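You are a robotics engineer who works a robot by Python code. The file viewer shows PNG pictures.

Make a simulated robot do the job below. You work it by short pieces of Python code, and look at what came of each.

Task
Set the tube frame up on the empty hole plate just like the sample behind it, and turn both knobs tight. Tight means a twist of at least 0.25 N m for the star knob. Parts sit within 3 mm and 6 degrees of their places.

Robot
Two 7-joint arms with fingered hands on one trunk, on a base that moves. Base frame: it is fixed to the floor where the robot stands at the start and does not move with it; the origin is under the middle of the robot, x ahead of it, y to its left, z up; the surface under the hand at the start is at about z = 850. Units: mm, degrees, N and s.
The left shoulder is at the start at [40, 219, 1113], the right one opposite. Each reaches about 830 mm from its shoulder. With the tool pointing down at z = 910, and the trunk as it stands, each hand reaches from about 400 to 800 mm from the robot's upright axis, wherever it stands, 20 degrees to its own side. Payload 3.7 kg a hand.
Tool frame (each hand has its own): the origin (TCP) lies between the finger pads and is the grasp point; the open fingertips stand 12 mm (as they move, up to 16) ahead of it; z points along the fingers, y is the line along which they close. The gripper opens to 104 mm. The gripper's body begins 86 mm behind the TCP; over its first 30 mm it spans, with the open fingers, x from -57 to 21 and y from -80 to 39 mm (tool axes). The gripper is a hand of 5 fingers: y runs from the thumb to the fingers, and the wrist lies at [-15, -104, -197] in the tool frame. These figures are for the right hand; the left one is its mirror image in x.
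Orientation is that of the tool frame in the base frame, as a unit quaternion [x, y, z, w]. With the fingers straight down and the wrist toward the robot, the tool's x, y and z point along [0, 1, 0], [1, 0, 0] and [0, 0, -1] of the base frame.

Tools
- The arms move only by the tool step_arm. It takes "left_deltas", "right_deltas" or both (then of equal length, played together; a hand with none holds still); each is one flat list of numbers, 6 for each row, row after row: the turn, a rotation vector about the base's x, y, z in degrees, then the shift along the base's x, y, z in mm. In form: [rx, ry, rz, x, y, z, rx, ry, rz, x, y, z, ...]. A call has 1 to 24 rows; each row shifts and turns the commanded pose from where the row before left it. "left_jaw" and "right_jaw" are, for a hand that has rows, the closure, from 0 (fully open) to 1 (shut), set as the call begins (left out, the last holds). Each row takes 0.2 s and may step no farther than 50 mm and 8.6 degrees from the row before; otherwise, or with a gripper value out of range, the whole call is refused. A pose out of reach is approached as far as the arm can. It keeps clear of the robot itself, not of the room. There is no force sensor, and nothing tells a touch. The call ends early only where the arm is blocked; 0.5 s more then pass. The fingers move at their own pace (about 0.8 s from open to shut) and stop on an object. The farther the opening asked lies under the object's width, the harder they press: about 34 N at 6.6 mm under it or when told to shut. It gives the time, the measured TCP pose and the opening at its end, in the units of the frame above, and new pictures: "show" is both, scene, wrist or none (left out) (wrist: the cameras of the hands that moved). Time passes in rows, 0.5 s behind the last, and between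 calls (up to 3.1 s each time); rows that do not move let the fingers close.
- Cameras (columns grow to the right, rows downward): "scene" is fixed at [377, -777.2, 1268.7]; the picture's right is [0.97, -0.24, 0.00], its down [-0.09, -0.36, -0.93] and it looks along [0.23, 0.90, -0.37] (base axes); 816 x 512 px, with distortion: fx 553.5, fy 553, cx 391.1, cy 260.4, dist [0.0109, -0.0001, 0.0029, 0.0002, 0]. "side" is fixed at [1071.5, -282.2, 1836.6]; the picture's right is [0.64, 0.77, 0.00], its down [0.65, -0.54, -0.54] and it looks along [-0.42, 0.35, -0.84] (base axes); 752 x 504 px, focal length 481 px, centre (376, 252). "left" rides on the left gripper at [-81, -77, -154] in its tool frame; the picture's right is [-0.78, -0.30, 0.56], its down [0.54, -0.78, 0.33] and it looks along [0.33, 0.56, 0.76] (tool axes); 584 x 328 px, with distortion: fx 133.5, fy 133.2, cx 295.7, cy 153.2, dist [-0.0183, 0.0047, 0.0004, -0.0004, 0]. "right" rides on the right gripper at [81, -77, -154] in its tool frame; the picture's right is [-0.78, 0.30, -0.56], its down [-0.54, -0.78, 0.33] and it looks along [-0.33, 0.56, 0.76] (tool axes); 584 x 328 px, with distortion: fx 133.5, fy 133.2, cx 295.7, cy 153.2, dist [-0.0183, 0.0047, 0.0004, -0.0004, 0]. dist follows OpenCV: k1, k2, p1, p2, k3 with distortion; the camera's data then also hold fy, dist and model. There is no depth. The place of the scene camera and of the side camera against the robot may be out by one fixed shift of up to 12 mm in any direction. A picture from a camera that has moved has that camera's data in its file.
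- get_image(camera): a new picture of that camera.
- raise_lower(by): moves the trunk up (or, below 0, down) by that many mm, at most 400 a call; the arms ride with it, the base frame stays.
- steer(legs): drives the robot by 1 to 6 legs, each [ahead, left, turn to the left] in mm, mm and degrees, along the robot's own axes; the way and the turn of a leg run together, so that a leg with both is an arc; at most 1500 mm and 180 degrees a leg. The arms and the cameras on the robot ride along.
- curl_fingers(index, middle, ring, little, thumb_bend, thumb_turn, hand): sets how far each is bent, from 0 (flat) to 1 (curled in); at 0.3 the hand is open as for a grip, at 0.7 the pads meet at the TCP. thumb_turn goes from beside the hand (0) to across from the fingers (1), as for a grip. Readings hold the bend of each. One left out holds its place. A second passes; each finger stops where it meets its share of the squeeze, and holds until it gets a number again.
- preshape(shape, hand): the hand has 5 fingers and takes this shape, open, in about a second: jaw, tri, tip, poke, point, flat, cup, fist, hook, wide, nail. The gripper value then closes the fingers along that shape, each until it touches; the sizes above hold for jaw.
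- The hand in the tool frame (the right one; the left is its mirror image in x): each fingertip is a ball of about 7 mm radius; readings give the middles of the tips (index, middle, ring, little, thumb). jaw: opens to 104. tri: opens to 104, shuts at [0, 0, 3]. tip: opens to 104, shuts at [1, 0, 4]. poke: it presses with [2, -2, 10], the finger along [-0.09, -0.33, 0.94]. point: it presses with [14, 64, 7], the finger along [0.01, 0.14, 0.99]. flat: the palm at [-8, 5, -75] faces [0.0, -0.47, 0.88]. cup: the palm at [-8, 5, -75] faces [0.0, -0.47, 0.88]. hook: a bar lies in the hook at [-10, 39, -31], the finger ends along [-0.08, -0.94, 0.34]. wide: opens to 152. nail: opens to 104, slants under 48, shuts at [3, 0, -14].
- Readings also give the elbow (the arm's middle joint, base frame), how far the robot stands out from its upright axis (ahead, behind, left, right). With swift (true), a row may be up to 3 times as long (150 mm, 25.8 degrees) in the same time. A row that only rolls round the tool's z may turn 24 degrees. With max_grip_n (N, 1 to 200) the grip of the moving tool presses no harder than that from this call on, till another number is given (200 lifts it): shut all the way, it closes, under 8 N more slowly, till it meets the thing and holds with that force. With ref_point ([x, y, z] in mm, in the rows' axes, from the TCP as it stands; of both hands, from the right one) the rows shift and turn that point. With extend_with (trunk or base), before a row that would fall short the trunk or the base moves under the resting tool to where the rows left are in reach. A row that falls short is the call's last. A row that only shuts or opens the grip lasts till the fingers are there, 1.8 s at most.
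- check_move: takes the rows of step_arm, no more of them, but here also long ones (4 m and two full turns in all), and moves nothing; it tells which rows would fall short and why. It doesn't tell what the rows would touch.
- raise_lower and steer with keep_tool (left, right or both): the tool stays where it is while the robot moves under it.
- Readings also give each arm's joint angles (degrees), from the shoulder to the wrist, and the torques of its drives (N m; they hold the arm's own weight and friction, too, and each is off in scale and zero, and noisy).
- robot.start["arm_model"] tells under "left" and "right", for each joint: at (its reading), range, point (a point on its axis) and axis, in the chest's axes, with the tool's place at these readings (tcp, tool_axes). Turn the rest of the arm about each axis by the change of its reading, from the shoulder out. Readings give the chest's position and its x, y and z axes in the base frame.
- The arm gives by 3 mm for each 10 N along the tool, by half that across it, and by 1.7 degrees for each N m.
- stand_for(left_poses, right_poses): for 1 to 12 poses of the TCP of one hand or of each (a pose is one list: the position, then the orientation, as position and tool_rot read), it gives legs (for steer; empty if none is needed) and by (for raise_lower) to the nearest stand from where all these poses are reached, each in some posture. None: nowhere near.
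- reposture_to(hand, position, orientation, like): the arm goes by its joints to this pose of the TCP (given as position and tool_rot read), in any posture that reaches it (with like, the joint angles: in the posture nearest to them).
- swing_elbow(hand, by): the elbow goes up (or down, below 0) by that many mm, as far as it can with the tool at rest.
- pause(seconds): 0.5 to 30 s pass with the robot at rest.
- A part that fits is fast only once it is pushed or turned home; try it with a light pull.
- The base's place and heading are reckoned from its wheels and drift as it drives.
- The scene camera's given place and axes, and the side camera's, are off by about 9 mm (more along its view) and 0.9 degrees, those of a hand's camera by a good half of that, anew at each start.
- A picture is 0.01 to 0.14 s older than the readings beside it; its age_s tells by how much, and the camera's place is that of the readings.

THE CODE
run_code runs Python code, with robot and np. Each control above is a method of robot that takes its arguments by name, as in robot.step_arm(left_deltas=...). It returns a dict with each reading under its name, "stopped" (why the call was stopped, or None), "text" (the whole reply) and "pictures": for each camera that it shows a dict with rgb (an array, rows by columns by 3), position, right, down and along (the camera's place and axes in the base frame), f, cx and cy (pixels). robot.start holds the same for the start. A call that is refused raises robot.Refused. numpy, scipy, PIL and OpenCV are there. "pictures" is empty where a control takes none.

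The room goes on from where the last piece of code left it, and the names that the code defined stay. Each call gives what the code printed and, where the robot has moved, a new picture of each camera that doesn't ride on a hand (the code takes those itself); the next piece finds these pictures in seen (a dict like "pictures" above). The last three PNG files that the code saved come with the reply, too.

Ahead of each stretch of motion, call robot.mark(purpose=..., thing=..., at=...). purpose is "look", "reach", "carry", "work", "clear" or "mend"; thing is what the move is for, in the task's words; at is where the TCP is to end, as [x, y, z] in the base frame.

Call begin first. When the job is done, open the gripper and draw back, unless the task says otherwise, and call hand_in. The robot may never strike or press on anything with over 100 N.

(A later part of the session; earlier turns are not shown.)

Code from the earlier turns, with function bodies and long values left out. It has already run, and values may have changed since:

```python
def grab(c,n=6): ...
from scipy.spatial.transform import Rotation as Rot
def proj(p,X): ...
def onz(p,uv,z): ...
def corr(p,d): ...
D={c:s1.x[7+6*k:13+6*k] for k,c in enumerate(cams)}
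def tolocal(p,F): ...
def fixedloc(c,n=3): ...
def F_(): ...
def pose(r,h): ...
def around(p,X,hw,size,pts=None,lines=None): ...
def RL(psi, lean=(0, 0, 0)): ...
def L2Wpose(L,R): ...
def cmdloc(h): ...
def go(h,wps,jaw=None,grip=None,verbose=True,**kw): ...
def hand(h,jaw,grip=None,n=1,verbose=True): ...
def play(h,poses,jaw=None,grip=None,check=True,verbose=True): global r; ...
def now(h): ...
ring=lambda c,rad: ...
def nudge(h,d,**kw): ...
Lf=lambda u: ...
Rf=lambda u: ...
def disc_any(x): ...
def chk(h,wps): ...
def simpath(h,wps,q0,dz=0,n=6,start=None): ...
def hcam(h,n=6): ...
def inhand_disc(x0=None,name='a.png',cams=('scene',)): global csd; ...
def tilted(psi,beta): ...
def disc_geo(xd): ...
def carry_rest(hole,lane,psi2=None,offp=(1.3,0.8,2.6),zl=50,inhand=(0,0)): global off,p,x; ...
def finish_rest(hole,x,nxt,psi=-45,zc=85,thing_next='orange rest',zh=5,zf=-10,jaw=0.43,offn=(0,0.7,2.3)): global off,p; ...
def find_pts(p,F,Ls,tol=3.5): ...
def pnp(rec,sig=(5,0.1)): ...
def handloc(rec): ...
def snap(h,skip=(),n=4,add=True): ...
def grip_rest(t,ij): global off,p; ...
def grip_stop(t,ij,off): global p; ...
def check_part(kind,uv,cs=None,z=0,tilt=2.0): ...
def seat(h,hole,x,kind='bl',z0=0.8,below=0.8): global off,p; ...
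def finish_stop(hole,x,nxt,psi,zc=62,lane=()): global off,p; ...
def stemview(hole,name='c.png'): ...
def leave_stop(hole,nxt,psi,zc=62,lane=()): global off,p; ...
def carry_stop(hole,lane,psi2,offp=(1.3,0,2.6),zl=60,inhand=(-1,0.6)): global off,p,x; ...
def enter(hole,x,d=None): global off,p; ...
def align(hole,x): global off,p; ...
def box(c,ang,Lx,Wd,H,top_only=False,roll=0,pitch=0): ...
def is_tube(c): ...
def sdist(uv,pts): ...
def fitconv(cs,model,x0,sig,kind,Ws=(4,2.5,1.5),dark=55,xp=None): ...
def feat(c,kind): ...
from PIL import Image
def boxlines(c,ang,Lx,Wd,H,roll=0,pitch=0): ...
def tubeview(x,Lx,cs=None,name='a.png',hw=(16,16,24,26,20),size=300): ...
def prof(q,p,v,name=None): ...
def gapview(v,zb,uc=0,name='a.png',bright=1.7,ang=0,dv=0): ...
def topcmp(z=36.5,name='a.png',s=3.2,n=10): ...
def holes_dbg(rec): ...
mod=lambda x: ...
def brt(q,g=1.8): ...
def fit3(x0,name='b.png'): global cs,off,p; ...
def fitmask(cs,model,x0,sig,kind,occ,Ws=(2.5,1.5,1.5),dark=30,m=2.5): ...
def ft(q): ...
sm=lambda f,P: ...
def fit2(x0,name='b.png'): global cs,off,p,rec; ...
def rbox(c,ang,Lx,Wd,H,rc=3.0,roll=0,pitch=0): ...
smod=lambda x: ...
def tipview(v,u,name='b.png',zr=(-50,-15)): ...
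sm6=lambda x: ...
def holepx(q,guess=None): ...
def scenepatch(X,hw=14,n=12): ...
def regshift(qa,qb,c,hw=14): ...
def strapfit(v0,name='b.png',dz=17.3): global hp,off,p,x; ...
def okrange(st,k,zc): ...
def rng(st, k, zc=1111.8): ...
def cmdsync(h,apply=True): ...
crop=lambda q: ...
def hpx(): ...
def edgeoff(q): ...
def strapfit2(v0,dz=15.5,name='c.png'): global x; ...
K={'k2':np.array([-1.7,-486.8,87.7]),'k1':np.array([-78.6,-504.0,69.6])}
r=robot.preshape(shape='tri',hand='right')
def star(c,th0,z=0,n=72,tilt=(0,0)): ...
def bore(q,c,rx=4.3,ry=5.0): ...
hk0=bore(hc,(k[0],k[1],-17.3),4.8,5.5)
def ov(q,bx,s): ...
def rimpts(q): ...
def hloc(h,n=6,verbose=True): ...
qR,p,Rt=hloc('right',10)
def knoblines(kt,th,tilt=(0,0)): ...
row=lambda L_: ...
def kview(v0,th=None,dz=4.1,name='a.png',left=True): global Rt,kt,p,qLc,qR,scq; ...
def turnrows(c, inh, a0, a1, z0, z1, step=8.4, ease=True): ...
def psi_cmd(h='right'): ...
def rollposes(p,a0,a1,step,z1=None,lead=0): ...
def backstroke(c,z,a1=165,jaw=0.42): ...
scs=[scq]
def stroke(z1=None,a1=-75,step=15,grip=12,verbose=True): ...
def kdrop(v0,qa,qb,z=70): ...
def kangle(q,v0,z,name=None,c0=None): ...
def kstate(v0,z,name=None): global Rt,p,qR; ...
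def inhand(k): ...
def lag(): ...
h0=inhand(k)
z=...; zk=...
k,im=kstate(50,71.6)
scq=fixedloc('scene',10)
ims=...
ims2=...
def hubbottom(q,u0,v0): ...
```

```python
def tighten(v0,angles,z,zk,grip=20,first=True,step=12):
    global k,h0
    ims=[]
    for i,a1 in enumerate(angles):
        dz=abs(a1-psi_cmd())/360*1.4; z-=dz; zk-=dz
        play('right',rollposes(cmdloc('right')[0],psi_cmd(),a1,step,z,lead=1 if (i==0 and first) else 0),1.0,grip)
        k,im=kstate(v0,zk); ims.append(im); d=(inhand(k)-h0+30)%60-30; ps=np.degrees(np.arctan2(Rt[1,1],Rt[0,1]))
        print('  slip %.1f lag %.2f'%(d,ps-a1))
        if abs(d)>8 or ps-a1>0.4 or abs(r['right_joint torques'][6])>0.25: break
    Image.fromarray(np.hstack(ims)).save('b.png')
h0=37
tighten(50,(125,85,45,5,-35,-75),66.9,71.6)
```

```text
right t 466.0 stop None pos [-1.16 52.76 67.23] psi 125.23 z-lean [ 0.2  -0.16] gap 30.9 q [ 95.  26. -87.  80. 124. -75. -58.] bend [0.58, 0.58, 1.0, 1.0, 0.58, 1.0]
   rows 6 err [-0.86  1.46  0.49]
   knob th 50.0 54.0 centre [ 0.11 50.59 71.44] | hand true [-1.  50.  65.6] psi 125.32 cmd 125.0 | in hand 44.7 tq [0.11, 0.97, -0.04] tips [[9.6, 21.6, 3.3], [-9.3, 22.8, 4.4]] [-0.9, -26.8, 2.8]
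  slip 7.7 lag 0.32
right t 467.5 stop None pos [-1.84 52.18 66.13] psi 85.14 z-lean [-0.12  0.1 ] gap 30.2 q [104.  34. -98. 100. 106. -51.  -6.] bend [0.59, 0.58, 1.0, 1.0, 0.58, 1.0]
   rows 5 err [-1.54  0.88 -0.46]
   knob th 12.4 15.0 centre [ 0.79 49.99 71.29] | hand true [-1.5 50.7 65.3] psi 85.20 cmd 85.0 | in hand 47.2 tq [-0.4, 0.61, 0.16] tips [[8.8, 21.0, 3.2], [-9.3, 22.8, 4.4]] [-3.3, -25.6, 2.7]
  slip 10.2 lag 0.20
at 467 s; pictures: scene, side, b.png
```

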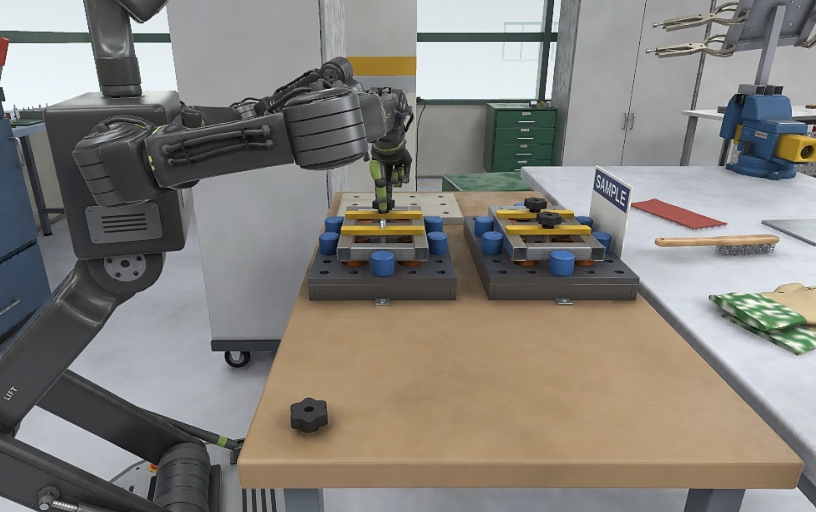

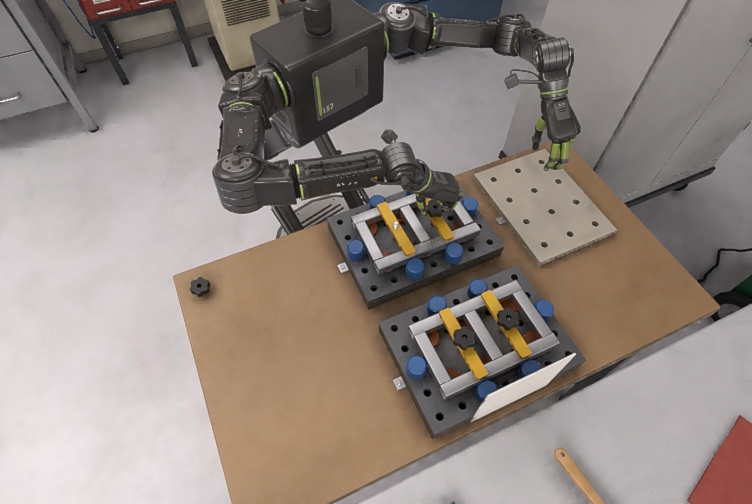

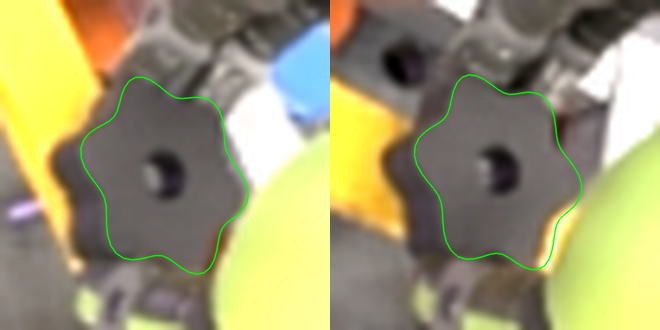

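```python
h0=47
tighten(50,(55,25,-5,-35,-65),66.6,71.3,first=False,step=10)
```

```text
right t 468.6 stop None pos [-0.68 52.48 66.33] psi 55.44 z-lean [-0.09  0.13] gap 30.3 q [ 113.   32. -107.  110.   81.  -50.   45.] bend [0.59, 0.58, 1.0, 1.0, 0.58, 1.0]
   rows 4 err [-0.38  1.18 -0.15]
   knob th 42.7 45.0 centre [ 0.97 49.92 71.18] | hand true [-0.8 51.2 65.7] psi 55.46 cmd 55.0 | in hand 47.2 tq [-0.67, -0.37, 0.26] tips [[9.8, 20.6, 4.8], [-9.3, 22.8, 4.4]] [-1.7, -27.0, 3.7]
  slip 0.2 lag 0.46
at 469 s; pictures: scene, side, b.png
```

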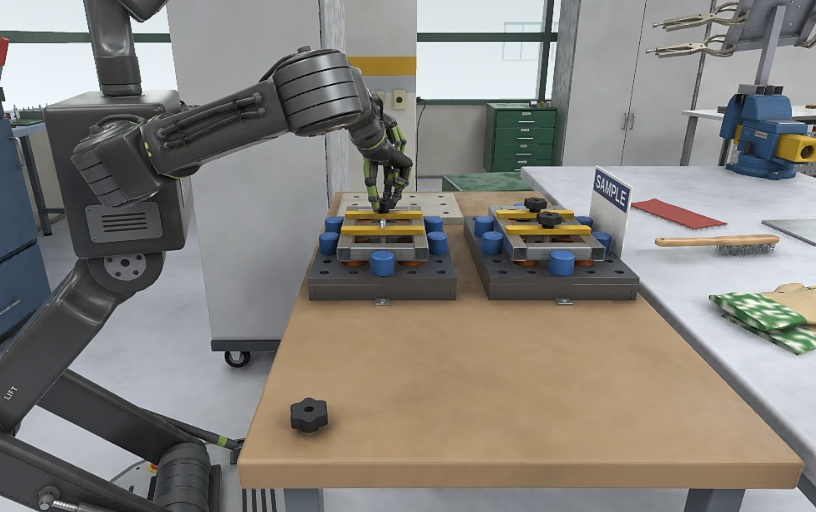

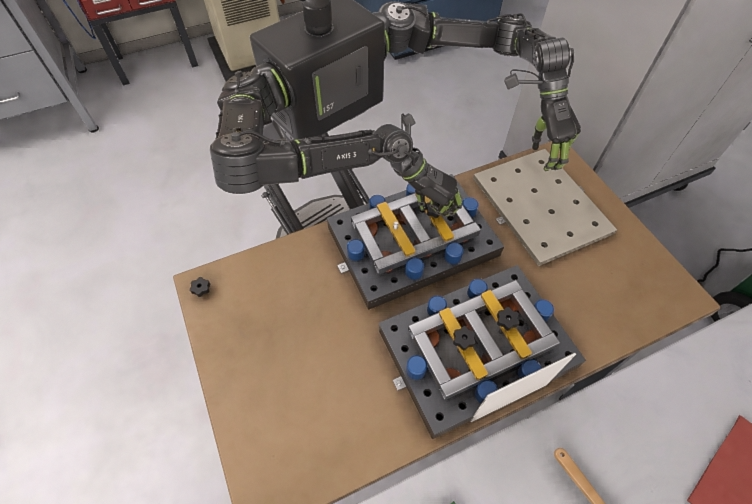

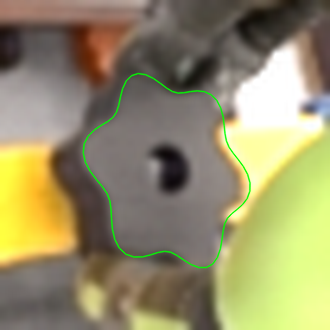

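```python
tighten(50,(30,),66.5,71.2,first=False,step=9)
print(r['right_joint torques'])
```

```text
right t 469.9 stop None pos [-0.76 54.   65.13] psi 30.79 z-lean [-0.03 -0.36] gap 29.4 q [ 117.   26. -109.  112.   73.  -63.   78.] bend [0.59, 0.57, 1.0, 1.0, 0.58, 1.0]
   rows 4 err [-0.46  2.7  -1.27]
   knob th 21.1 20.0 centre [-0.45 50.52 71.1 ] | hand true [-0.5 51.6 65.5] psi 30.85 cmd 30.0 | in hand 50.2 tq [-0.26, -1.0, 0.35] tips [[9.8, 20.6, 4.8], [-9.3, 22.8, 4.4]] [-3.2, -25.7, 2.7]
  slip 3.2 lag 0.85
[14.12, 1.51, 4.93, -3.24, -0.26, -1.0, 0.35]
at 470 s; pictures: scene, side, b.png
```

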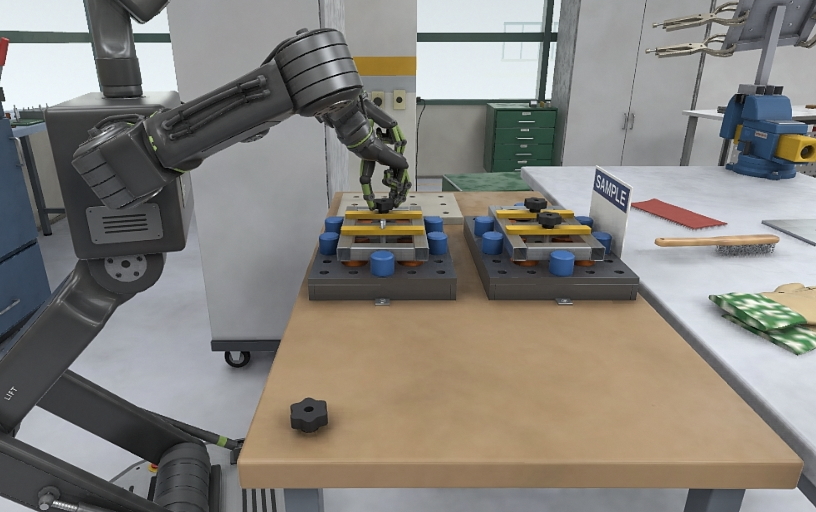

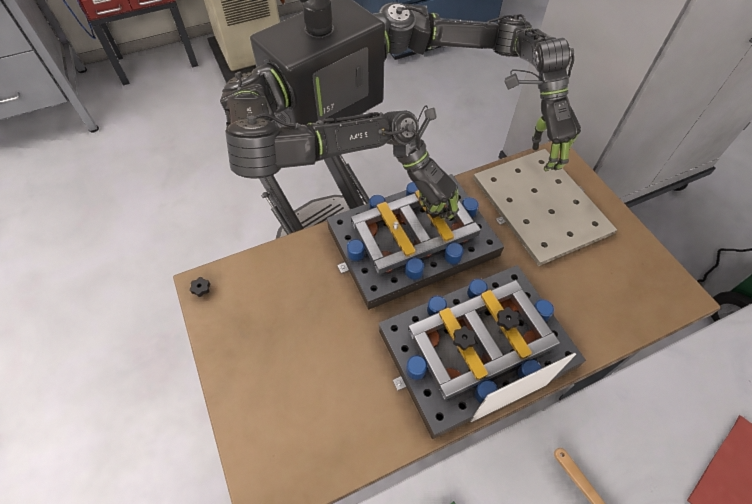

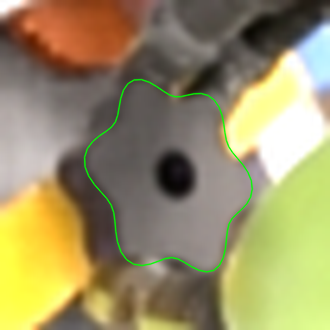

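```python
tighten(50,(10,),66.4,71.1,first=False,step=8)
print(r['right_joint torques'],r['right_joint angles'])
print(robot.start['arm_model']['right'])
```

```text
right t 471.1 stop None pos [-0.4  54.2  65.33] psi 11.20 z-lean [ 0.1  -0.06] gap 29.1 q [ 118.   19. -110.  111.   74.  -75.   99.] bend [0.59, 0.57, 1.0, 1.0, 0.58, 1.0]
   rows 4 err [-0.1   2.9  -0.99]
   knob th 3.8 3.0 centre [-0.55 50.44 71.02] | hand true [-0.1 51.8 65.5] psi 11.31 cmd 10.0 | in hand 52.5 tq [-0.07, -1.3, 0.53] tips [[9.8, 20.6, 4.8], [-8.3, 24.2, 4.2]] [-3.2, -25.7, 2.7]
  slip 5.5 lag 1.31
[13.92, 1.71, 4.72, -3.66, -0.07, -1.3, 0.53] [118.1, 19.1, -109.7, 110.7, 73.5, -74.6, 98.8]
{'at': [111.4, 21.29, -73.84, 108.19, -100.92, 104.08, -96.49], 'range': [[-66.0, 170.0], [-23.0, 147.0], [-147.0, 147.0], [2.0, 144.0], [-164.0, 164.0], [-115.0, 115.0], [-172.0, 172.0]], 'point': [[38.7, -152.1, 0.4], [38.7, -220.7, 0.3], [121.3, -255.2, 32.7], [318.3, -318.1, 116.1], [330.6, -229.1, 149.5], [318.8, -37.4, 201.7], [352.0, -37.3, 157.9]], 'axis': [[0.0, -1.0, -0.0014], [0.3659, 0.0013, -0.9306], [0.8671, -0.3635, 0.3405], [-0.4455, -0.2605, 0.8566], [-0.0591, 0.9632, 0.2622], [-0.7927, 0.1143, -0.5988], [0.6029, 0.0015, -0.7979]], 'slides': [False, False, False, False, False, False, False], 'tcp': [423.5, -22.0, 4.7], 'tool_axes': [[0.0001, 1.0, 0.0019], [1.0, -0.0001, 0.0013], [0.0013, 0.0019, -1.0]]}
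at 471 s; pictures: scene, side, b.png
```

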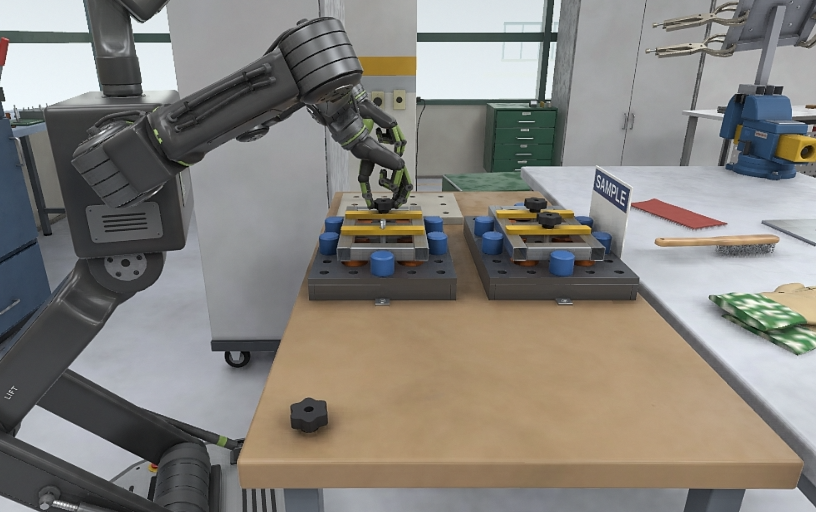

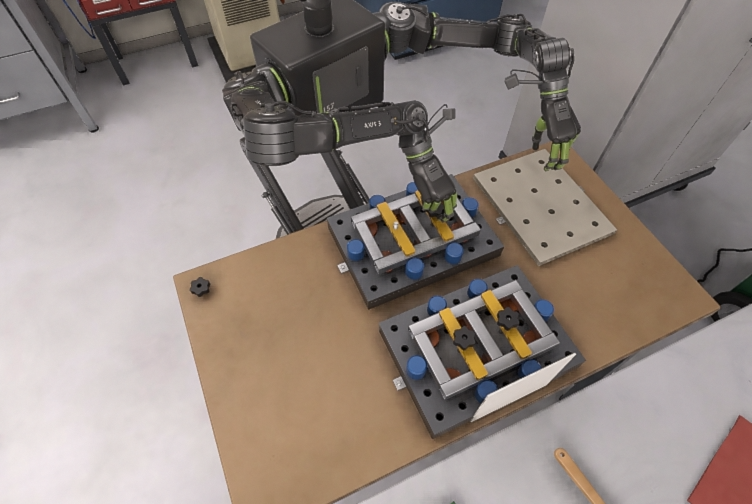

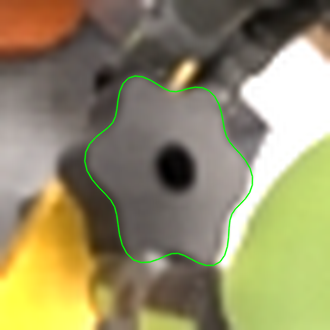

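```python
AM=robot.start['arm_model']['right']
def jac_tool(qd):
    P=np.array(AM['point'],float); A=np.array(AM['axis'],float); t=np.array(AM['tcp'],float); T=np.array(AM['tool_axes'],float)
    for i in range(7):
        R_=Rot.from_rotvec(A[i]/np.linalg.norm(A[i])*np.radians(qd[i]-AM['at'][i])); o=P[i].copy()
        P[i+1:]=R_.apply(P[i+1:]-o)+o if i<6 else P[i+1:]; A[i+1:]=R_.apply(A[i+1:]) if i<6 else A[i+1:]; t=R_.apply(t-o)+o; T=R_.apply(T)
    return np.c_[np.cross(A,t-P)@T.T/1000,A@T.T]
J=jac_tool(r['right_joint angles']); print(J.round(3))
dt=np.array([-0.07,-1.3,0.53])-np.array([-0.21,0.03,0.01])
print('Fx,Fy,Mz the hand exerts',np.linalg.solve(J[4:][:,[0,1,5]],dt), 'Fx,Fz,Mz',np.linalg.solve(J[4:][:,[0,2,5]],dt))
rec_loaded=dict(r)
topcmp(47)
```

```text
[[ 0.01  0.14 -0.43 -1.    0.07 -0.  ]
 [-0.3   0.2  -0.09  0.03  0.47  0.88]
 [ 0.3  -0.06 -0.31 -0.27  0.86 -0.44]
 [ 0.02 -0.34  0.15  0.29 -0.36 -0.88]
 [-0.02 -0.18  0.1   0.95  0.04  0.3 ]
 [ 0.22 -0.04  0.    0.15  0.79 -0.59]
 [ 0.04  0.01 -0.01  0.    0.6   0.8 ]]
Fx,Fy,Mz the hand exerts [-3.74  1.02  0.8 ] Fx,Fz,Mz [-3.88 -1.93  0.8 ]
at 471 s; pictures: a.png
```

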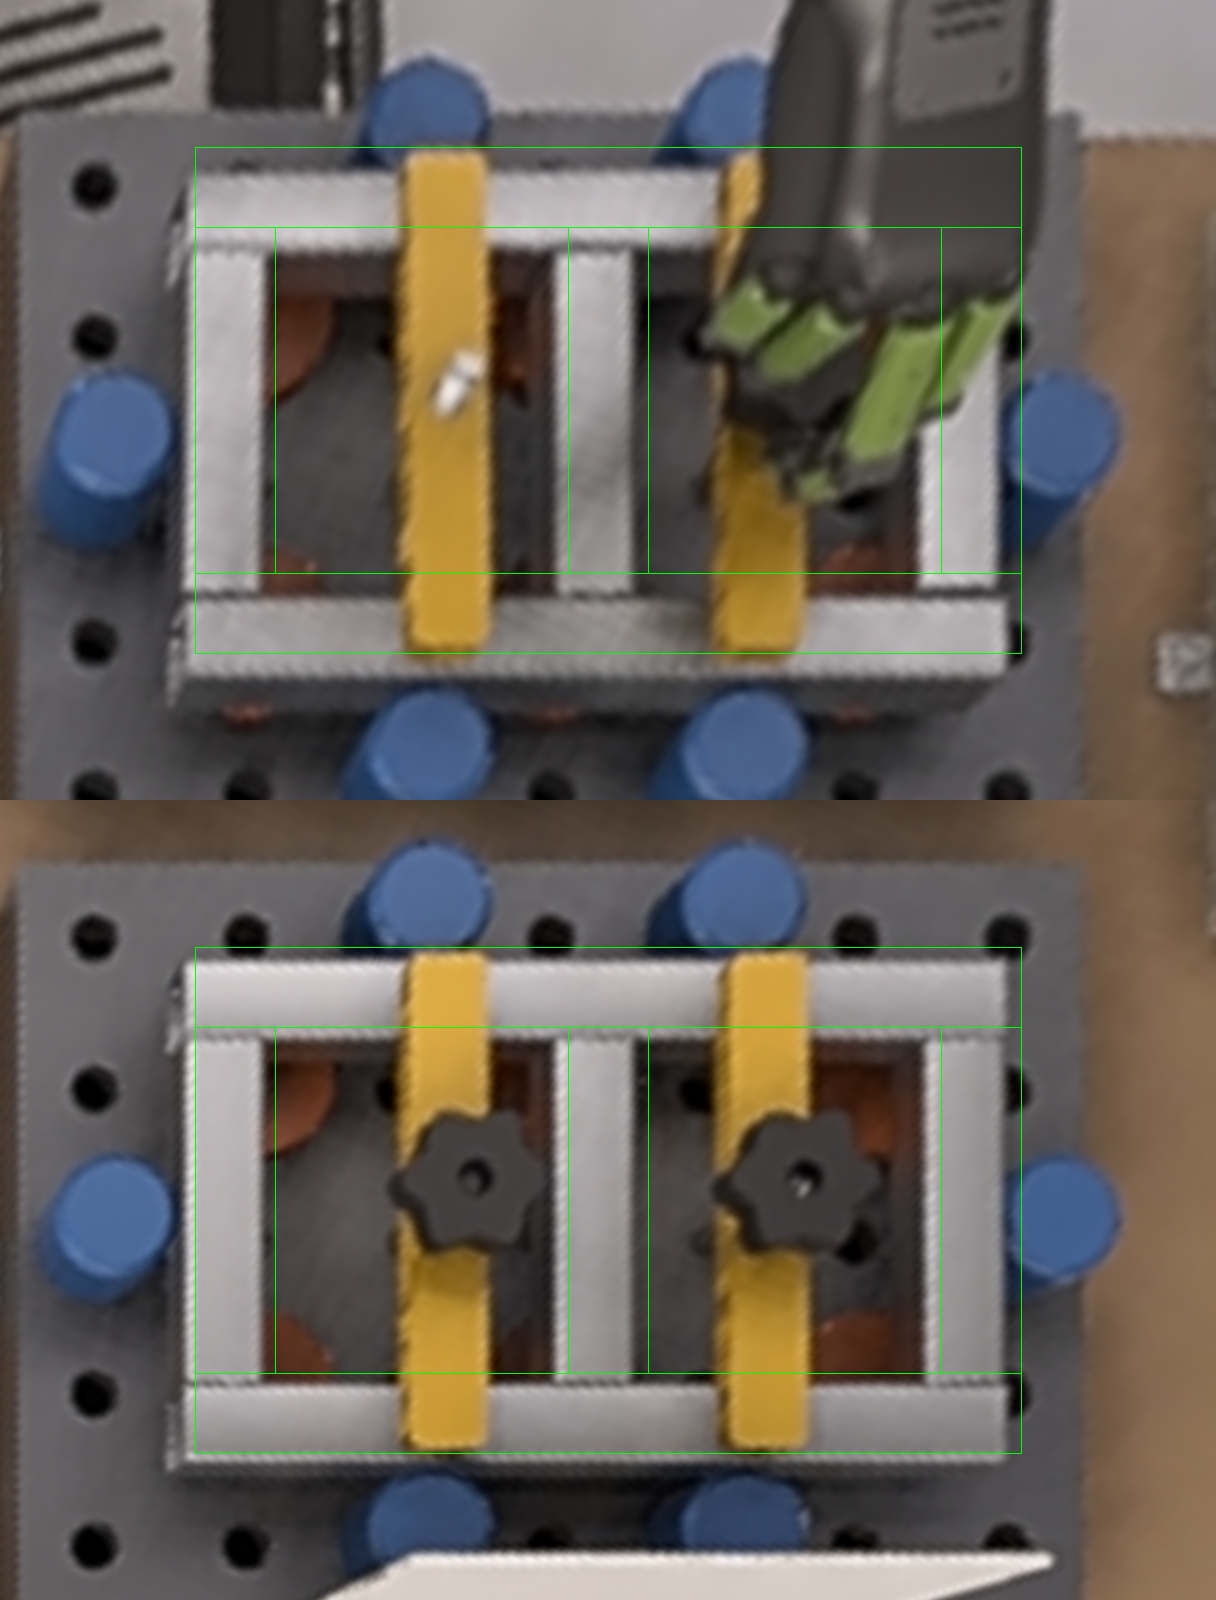

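```python
robot.mark(purpose='clear',thing='star knob',at=[float(x) for x in L2Wpose(np.array([-0.3,45,105]),RL(10))[0]])
hand('right',1-57/104,12)
k,im=kstate(50,71.0)
dt=np.array(rec_loaded['right_joint torques'])-np.array(r['right_joint torques']); print(dt, np.linalg.solve(J[4:][:,[0,1,5]],dt[4:]))
print(K['k1'])
sd=fixedloc('side',10); scq=fixedloc('scene',10)
kk=np.array([-78.6,-504.0,-17.3])
Image.fromarray(np.hstack([im,around(brt(sd,1.7),kk,16,330,None,[star(kk,39.6),ring(kk,5.2)]),around(brt(scq,1.7),kk,30,330,None,[star(kk,39.6),ring(kk,5.2)])])).save('b.png')
for ps in (9.6,69.6):
    p0,R0=cmdloc('right')
    wps=[(np.array([-0.3,51.3,104]),RL(10)),(np.array([-40,-220,108]),RL((10+ps)/2)),(np.array([-78.3,-502.5,60]),RL(ps)),(np.array([-78.3,-502.5,-21]),RL(ps))]
    print(ps); chk('right',wps)
```

```text
right t 472.4 stop None pos [ 0.15 52.48 65.43] psi 9.91 z-lean [ 0.03 -0.16] gap 56.5 q [ 118.   19. -110.  110.   74.  -75.  100.] bend [0.48, 0.48, 0.96, 0.97, 0.49, 1.0]
   rows 1 err [ 0.45  1.18 -0.89]
   knob th 3.3 2.0 centre [ 0.45 49.79 71.  ] | hand true [-0.3 50.7 65.5] psi 9.95 cmd 10.0 | in hand 53.4 tq [-0.69, -0.08, -0.03] tips [[8.0, 35.6, 4.6], [-8.2, 35.8, 4.0]] [-0.4, -36.8, 2.3]
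[ 0.22  1.17 -0.99 -0.54  0.62 -1.22  0.56] [-3.48 -1.5   0.88]
[ -78.6 -504.    69.6]
9.6
69.6
at 472 s; pictures: scene, side, b.png
```

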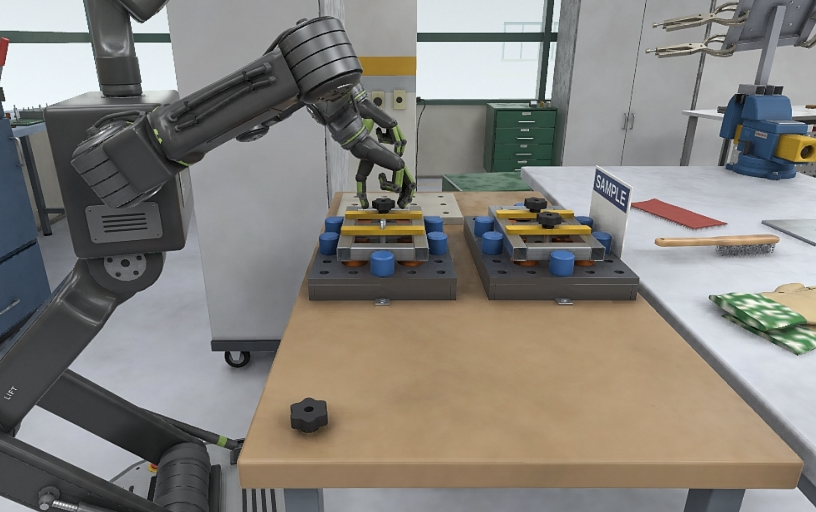

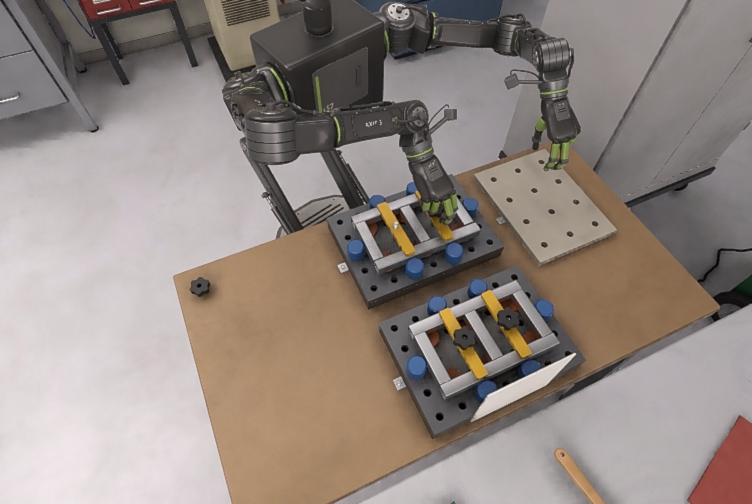

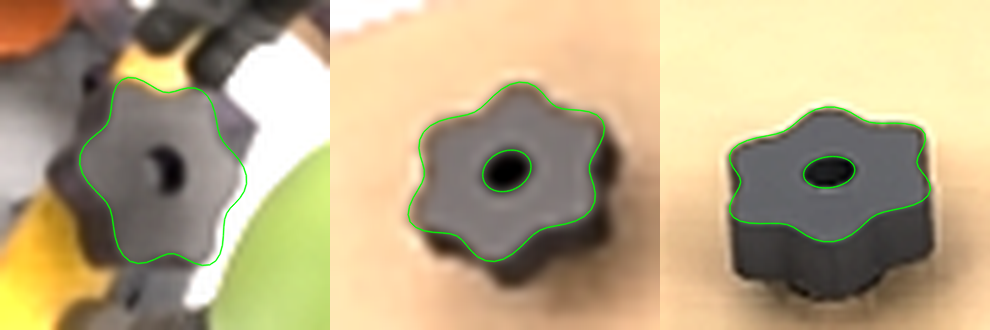

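```python
for ps in (9.6,69.6):
    wps=[(np.array([-0.3,51.3,104]),RL(10)),(np.array([-40,-220,108]),RL((10+ps)/2)),(np.array([-78.3,-502.5,60]),RL(ps)),(np.array([-78.3,-502.5,-21]),RL(ps)),
         (np.array([-78.3,-502.5,50]),RL(ps)),(np.array([-40,-270,104]),RL((ps+165)/2)),(np.array([0,-49,104]),RL(165)),(np.array([0,-49,72]),RL(165))]+[(np.array([0,-49,70]),RL(a)) for a in (105,45,-15,-75)]
    print(ps,chk('right',wps))
print(hk0)
```

```text
9.6 every row is in reach
right fingertips at the last pose, as now bent (base frame): [[615.0, 119.0, 958.0], [599.0, 119.0, 958.0], [582.0, 162.0, 1019.0], [570.0, 163.0, 1025.0], [607.0, 192.0, 959.0]]
69.6 every row is in reach
right fingertips at the last pose, as now bent (base frame): [[615.0, 119.0, 958.0], [599.0, 119.0, 958.0], [582.0, 162.0, 1019.0], [570.0, 163.0, 1025.0], [607.0, 192.0, 959.0]]
[298.43 178.02]
at 472 s; pictures: scene, side
```

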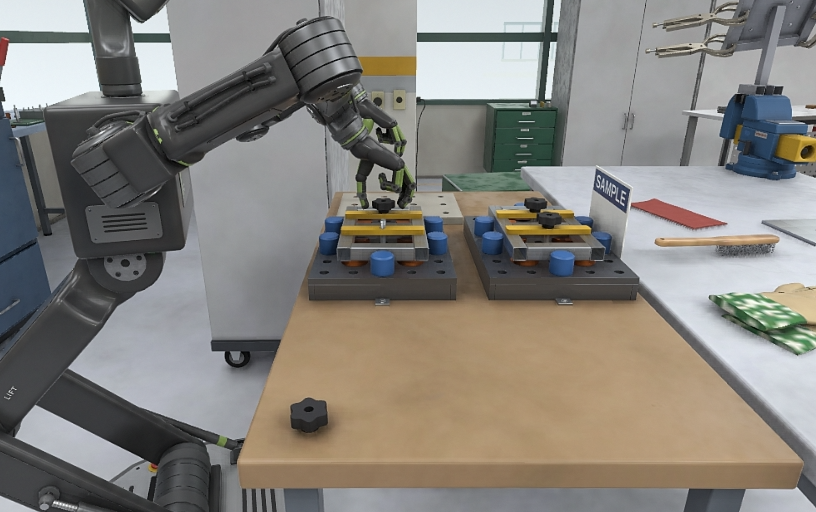

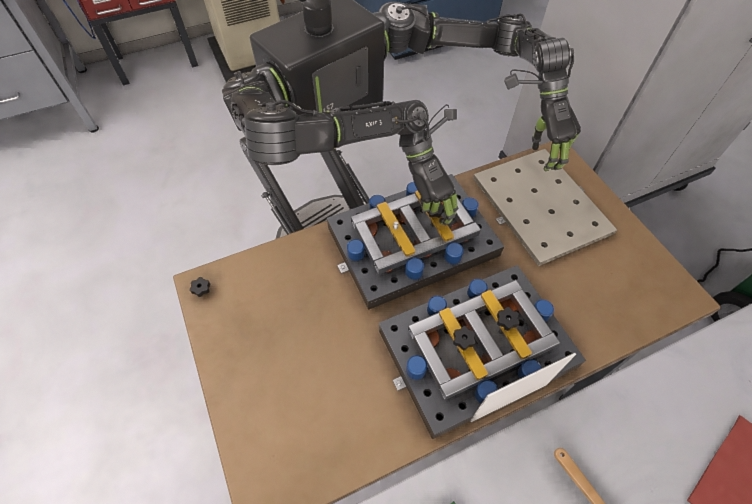

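```python
ps=69.6
tg=np.array([-78.6,-504.0,0])-RL(ps)@np.array([-0.3,-1.0,0])+np.array([0.3,1.3,0])
robot.mark(purpose='reach',thing='second star knob',at=[float(x) for x in L2Wpose(np.r_[tg[:2],-21.3],RL(ps))[0]])
go('right',[(np.array([-0.3,51.3,112]),RL(10)),(np.array([-40,-230,108]),RL(42)),(np.r_[tg[:2],52],RL(ps)),(np.r_[tg[:2],3],RL(ps))],blend=22)
qR=tolocal(corr(grab('right',8),D['right']),F_()); pm,_=pose(r,'right')[0],None
hk=bore(qR,kk,4.3,5.0); kt=onz(qR,hk[None],-17.3)[0]; print('bore by hand cam',kt,'measured TCP',pm, 'in tool',RL(ps).T@(kt-pm))
k=kangle(qR,None,-17.3,c0=kk); print(k)
sd=fixedloc('side',10); scq=fixedloc('scene',10)
Rm=RL(ps); tips=[pm+Rm@np.array(t) for t in (r['right_fingertips'][0],r['right_fingertips'][1],r['right_fingertips'][4])]
Image.fromarray(np.hstack([around(brt(qR,1.5),kt,36,440,np.array(tips),[star(kt,k[0]),ring(kt,5.2)]),around(brt(sd,1.7),kk,24,440,np.array(tips),[star(kk,39.6),ring(kk,5.2)]),around(brt(scq,1.7),kk+[0,0,10],50,440,np.array(tips),[star(kk,39.6),ring(kk,5.2)])])).save('b.png')
```

```text
right t 476.8 stop None pos [ -78.15 -500.74    1.13] psi 69.56 z-lean [-0.13 -0.22] gap 56.0 q [ 131.  118. -112.   96.  108.  -94.  -68.] bend [0.48, 0.48, 0.95, 0.96, 0.49, 1.0]
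   rows 17 err [ 0.09  0.92 -1.87]
bore by hand cam [ -81.38 -502.81  -17.3 ] measured TCP [ -78.15 -500.74    1.13] in tool [ 2.31 -3.07 18.43]
(np.float64(40.0), np.float64(39.5), array([ -81.38, -502.81,  -17.3 ]))
at 477 s; pictures: scene, side, b.png
```

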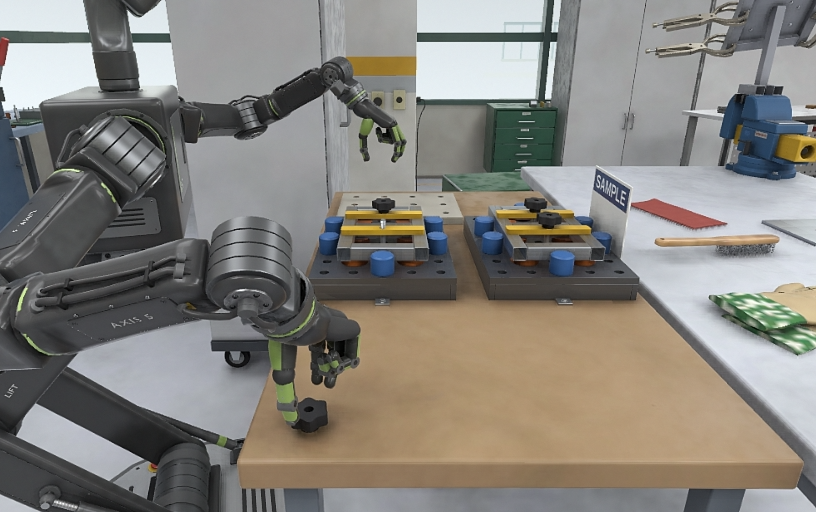

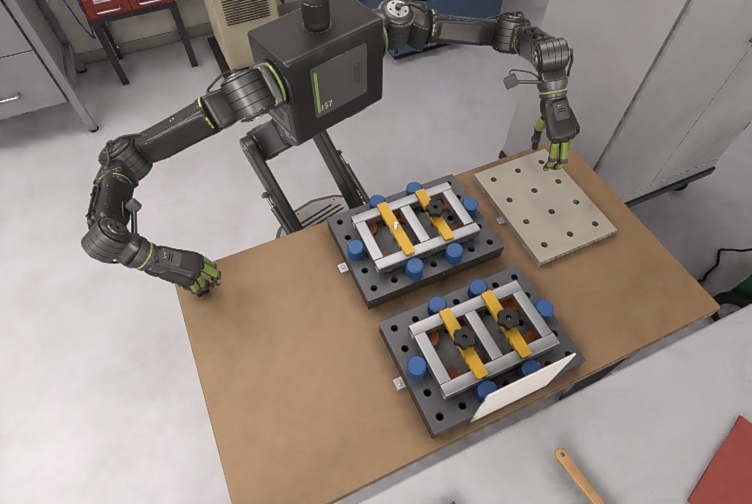

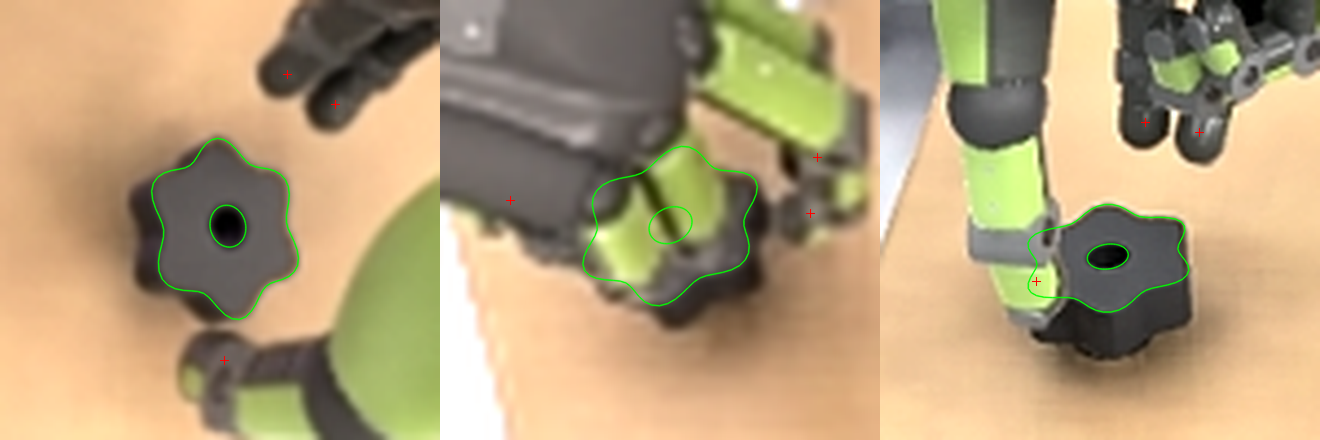

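```python
def rayof(q,px):
    a=onz(q,np.array([px]),0)[0]; o=q['position']; d=a-o; return o,d/np.linalg.norm(d)
def cross2(rs):
    A=sum(np.eye(3)-np.outer(d,d) for o,d in rs); b=sum((np.eye(3)-np.outer(d,d))@o for o,d in rs); x=np.linalg.solve(A,b)
    return x,[np.linalg.norm(np.cross(x-o,d)).round(2) for o,d in rs]
hs=bore(scq,kk,4.6,2.8); print(hs,proj(scq,kk))
for dlt in ([0,0,0],[0.3,-1.5,-0.3]):
    o,d=rayof(qR,hk); x,res=cross2([(o+dlt,d),rayof(scq,hs)]); print(dlt,x,res,'in tool',Rm.T@(x-pm-dlt))
Image.fromarray(np.hstack([around(brt(scq,2.2),tips[1],22,660,np.array(tips),[]),around(brt(qR,1.8),tips[0],22,660,np.array(tips),[])])).save('b.png')
```

```text
[308.57 408.81] [[308.28 408.8 ]]
[0, 0, 0] [ -79.26 -501.78  -19.65] [np.float64(0.75), np.float64(0.75)] in tool [ 0.68 -1.36 20.78]
[0.3, -1.5, -0.3] [ -79.26 -503.32  -18.83] [np.float64(1.11), np.float64(1.11)] in tool [ 0.95 -1.5  19.66]
at 477 s; pictures: b.png
```

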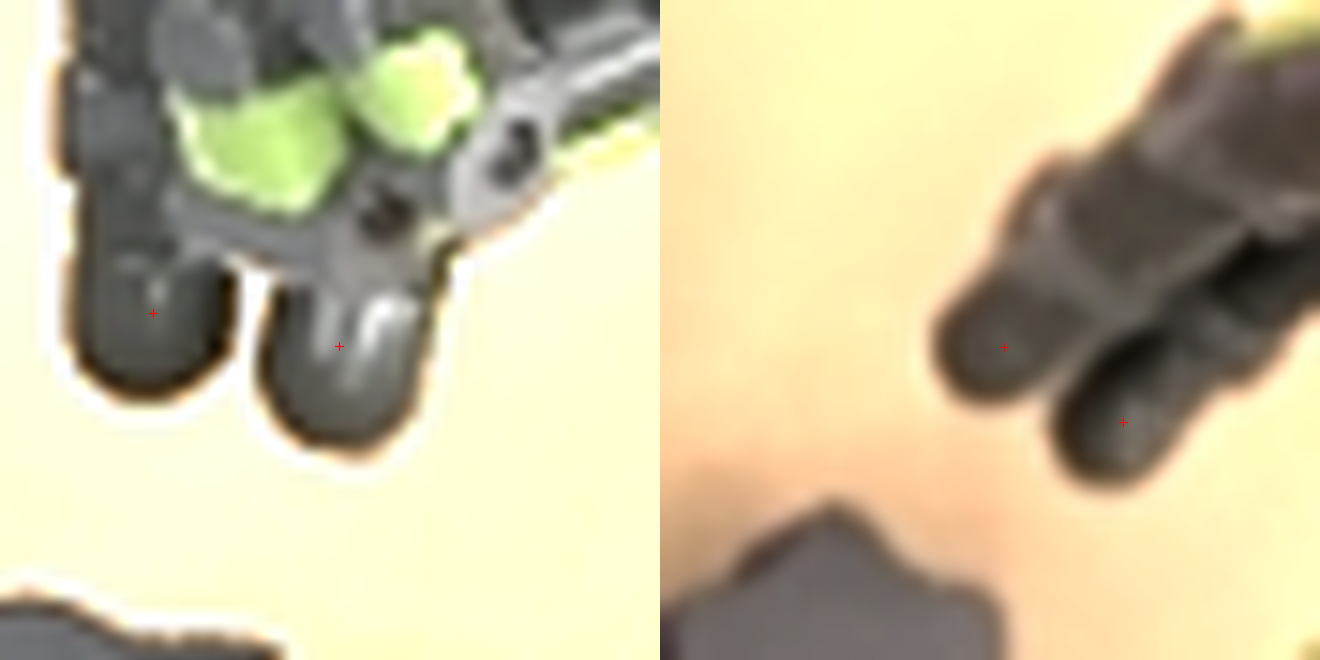

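```python
nudge('right',(-1.05,0.1,-23.8),vend=5)
hand('right',1.0,12,n=3)
qR=tolocal(corr(grab('right',8),D['right']),F_()); pm=pose(r,'right')[0]
hk=bore(qR,pm+Rm@[0,-1,-4.3],4.8,5.5); print(hk-hk0, r['right_fingertips'])
k=kangle(qR,None,pm[2]+4.3,c0=pm+Rm@[0,-1,-4.3]); print(k,Rm.T@(k[2]-pm))
scq=fixedloc('scene',6)
Image.fromarray(np.hstack([around(brt(qR,1.5),k[2],30,500,None,[star(k[2],k[0]),ring(k[2],5.2)]),around(brt(scq,1.7),kk,50,500,None,[star(kk,39.6),ring(kk,5.2)])])).save('b.png')
```

```text
right t 477.8 stop None pos [ -81.56 -501.51  -21.57] psi 69.56 z-lean [-0.13 -0.34] gap 56.0 q [ 130.  119. -117.   96.  108.  -90.  -72.] bend [0.48, 0.48, 0.95, 0.96, 0.49, 1.0]
   rows 2 err [-2.28  0.05 -0.77]
right t 479.9 stop None pos [ -81.34 -501.56  -21.27] psi 69.45 z-lean [-0.01 -0.11] gap 34.5 q [ 130.  119. -117.   96.  108.  -90.  -72.] bend [0.58, 0.57, 1.0, 1.0, 0.56, 1.0]
   rows 3 err [-2.06 -0.   -0.47]
[-0.04  0.03] [[8.2, 22.3, 3.7], [-9.0, 23.7, 4.1], [-25.3, -6.4, -63.3], [-35.6, -6.9, -68.1], [-0.1, -27.1, 3.2]]
(np.float64(40.3), np.float64(41.0), array([ -78.54, -502.98,  -16.97])) [-3.12 -0.35 -4.3 ]
at 480 s; pictures: scene, side, b.png
```

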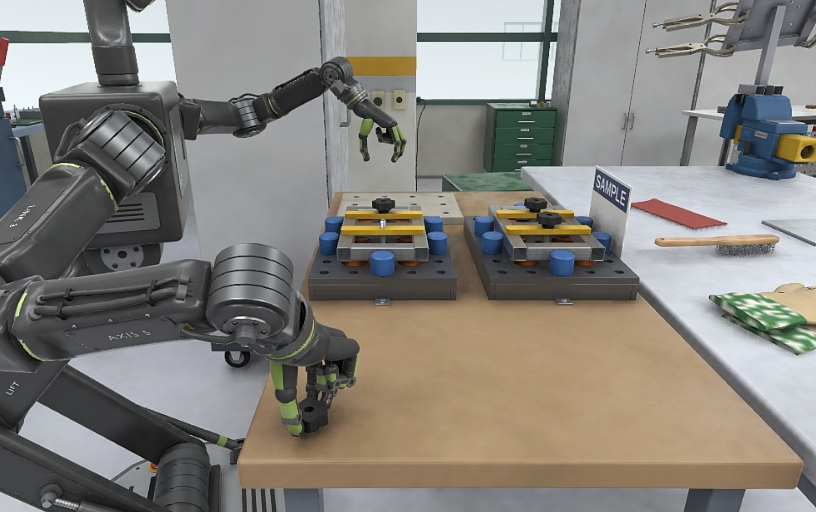

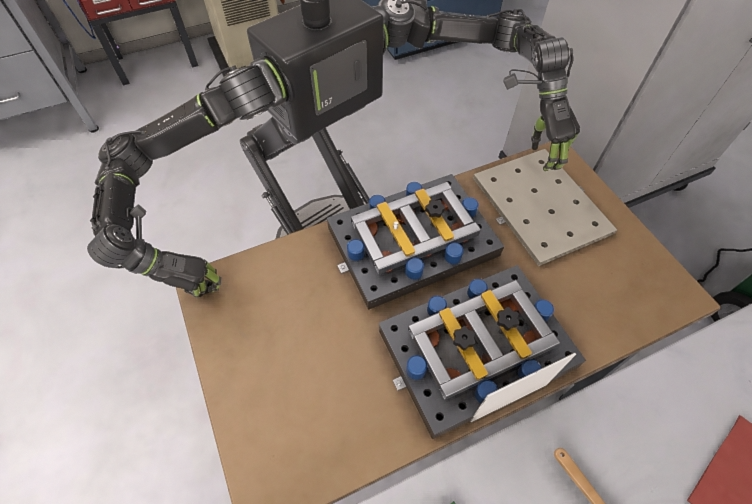

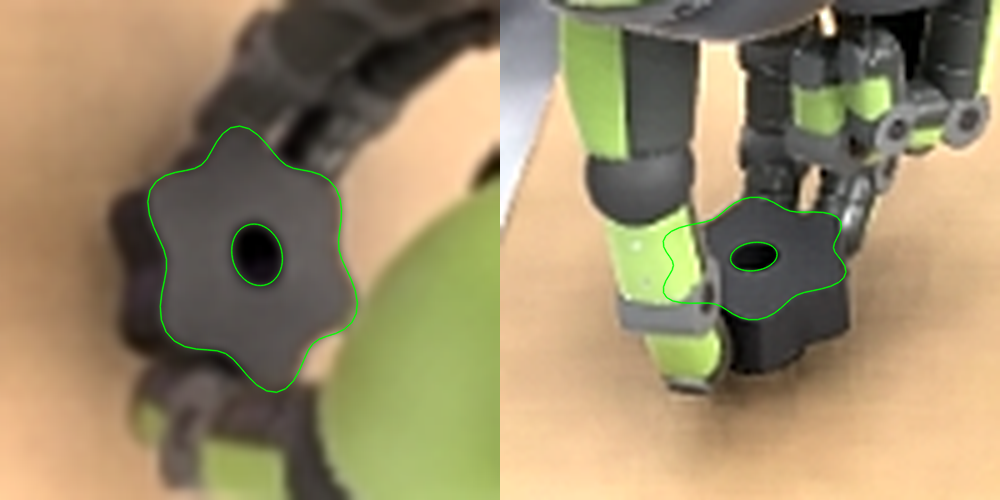

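```python
p0,R0=cmdloc('right'); inh=np.array([-1.6,-0.4]); cK=np.array([0.3,-48.8])
hov=np.r_[cK,88.5]-RL(165)@np.r_[inh,0]
robot.mark(purpose='carry',thing='second star knob',at=[float(x) for x in L2Wpose(np.r_[hov[:2],72],RL(165))[0]])
go('right',[(p0+[0,0,60],R0),(np.array([-45,-300,106]),RL(112)),(np.r_[hov[:2],108],RL(165)),(hov,RL(165))],blend=20,acc=10,vmax=40,vend=5)
print(r['right_fingertips'],r['right_joint angles'])
kview(-50)
```

```text
right t 484.5 stop None pos [ -1.2  -50.27  88.63] psi 164.62 z-lean [0.49 0.16] gap 33.6 q [ 110.   28. -111.   76.  145.  -93. -106.] bend [0.58, 0.57, 1.0, 1.0, 0.56, 1.0]
   rows 17 err [-0.7  -0.02  0.13]
[[9.4, 22.9, 4.4], [-9.0, 23.7, 4.1], [-24.8, -4.2, -65.5], [-37.0, -4.4, -69.9], [-0.1, -26.4, 2.7]] [109.6, 27.6, -110.6, 76.5, 144.8, -93.4, -106.1]
  right rim pts 118 holes 6 true [ -1.69 -51.84  87.91] off [-1.19 -1.6  -0.59] lean [0.54 0.1 ]
  bore px [-0.03  0.2 ] top [ -0.97 -50.72  92.01] in tool [-1.29 -0.43 -4.09]
at 484 s; pictures: scene, side, a.png
```

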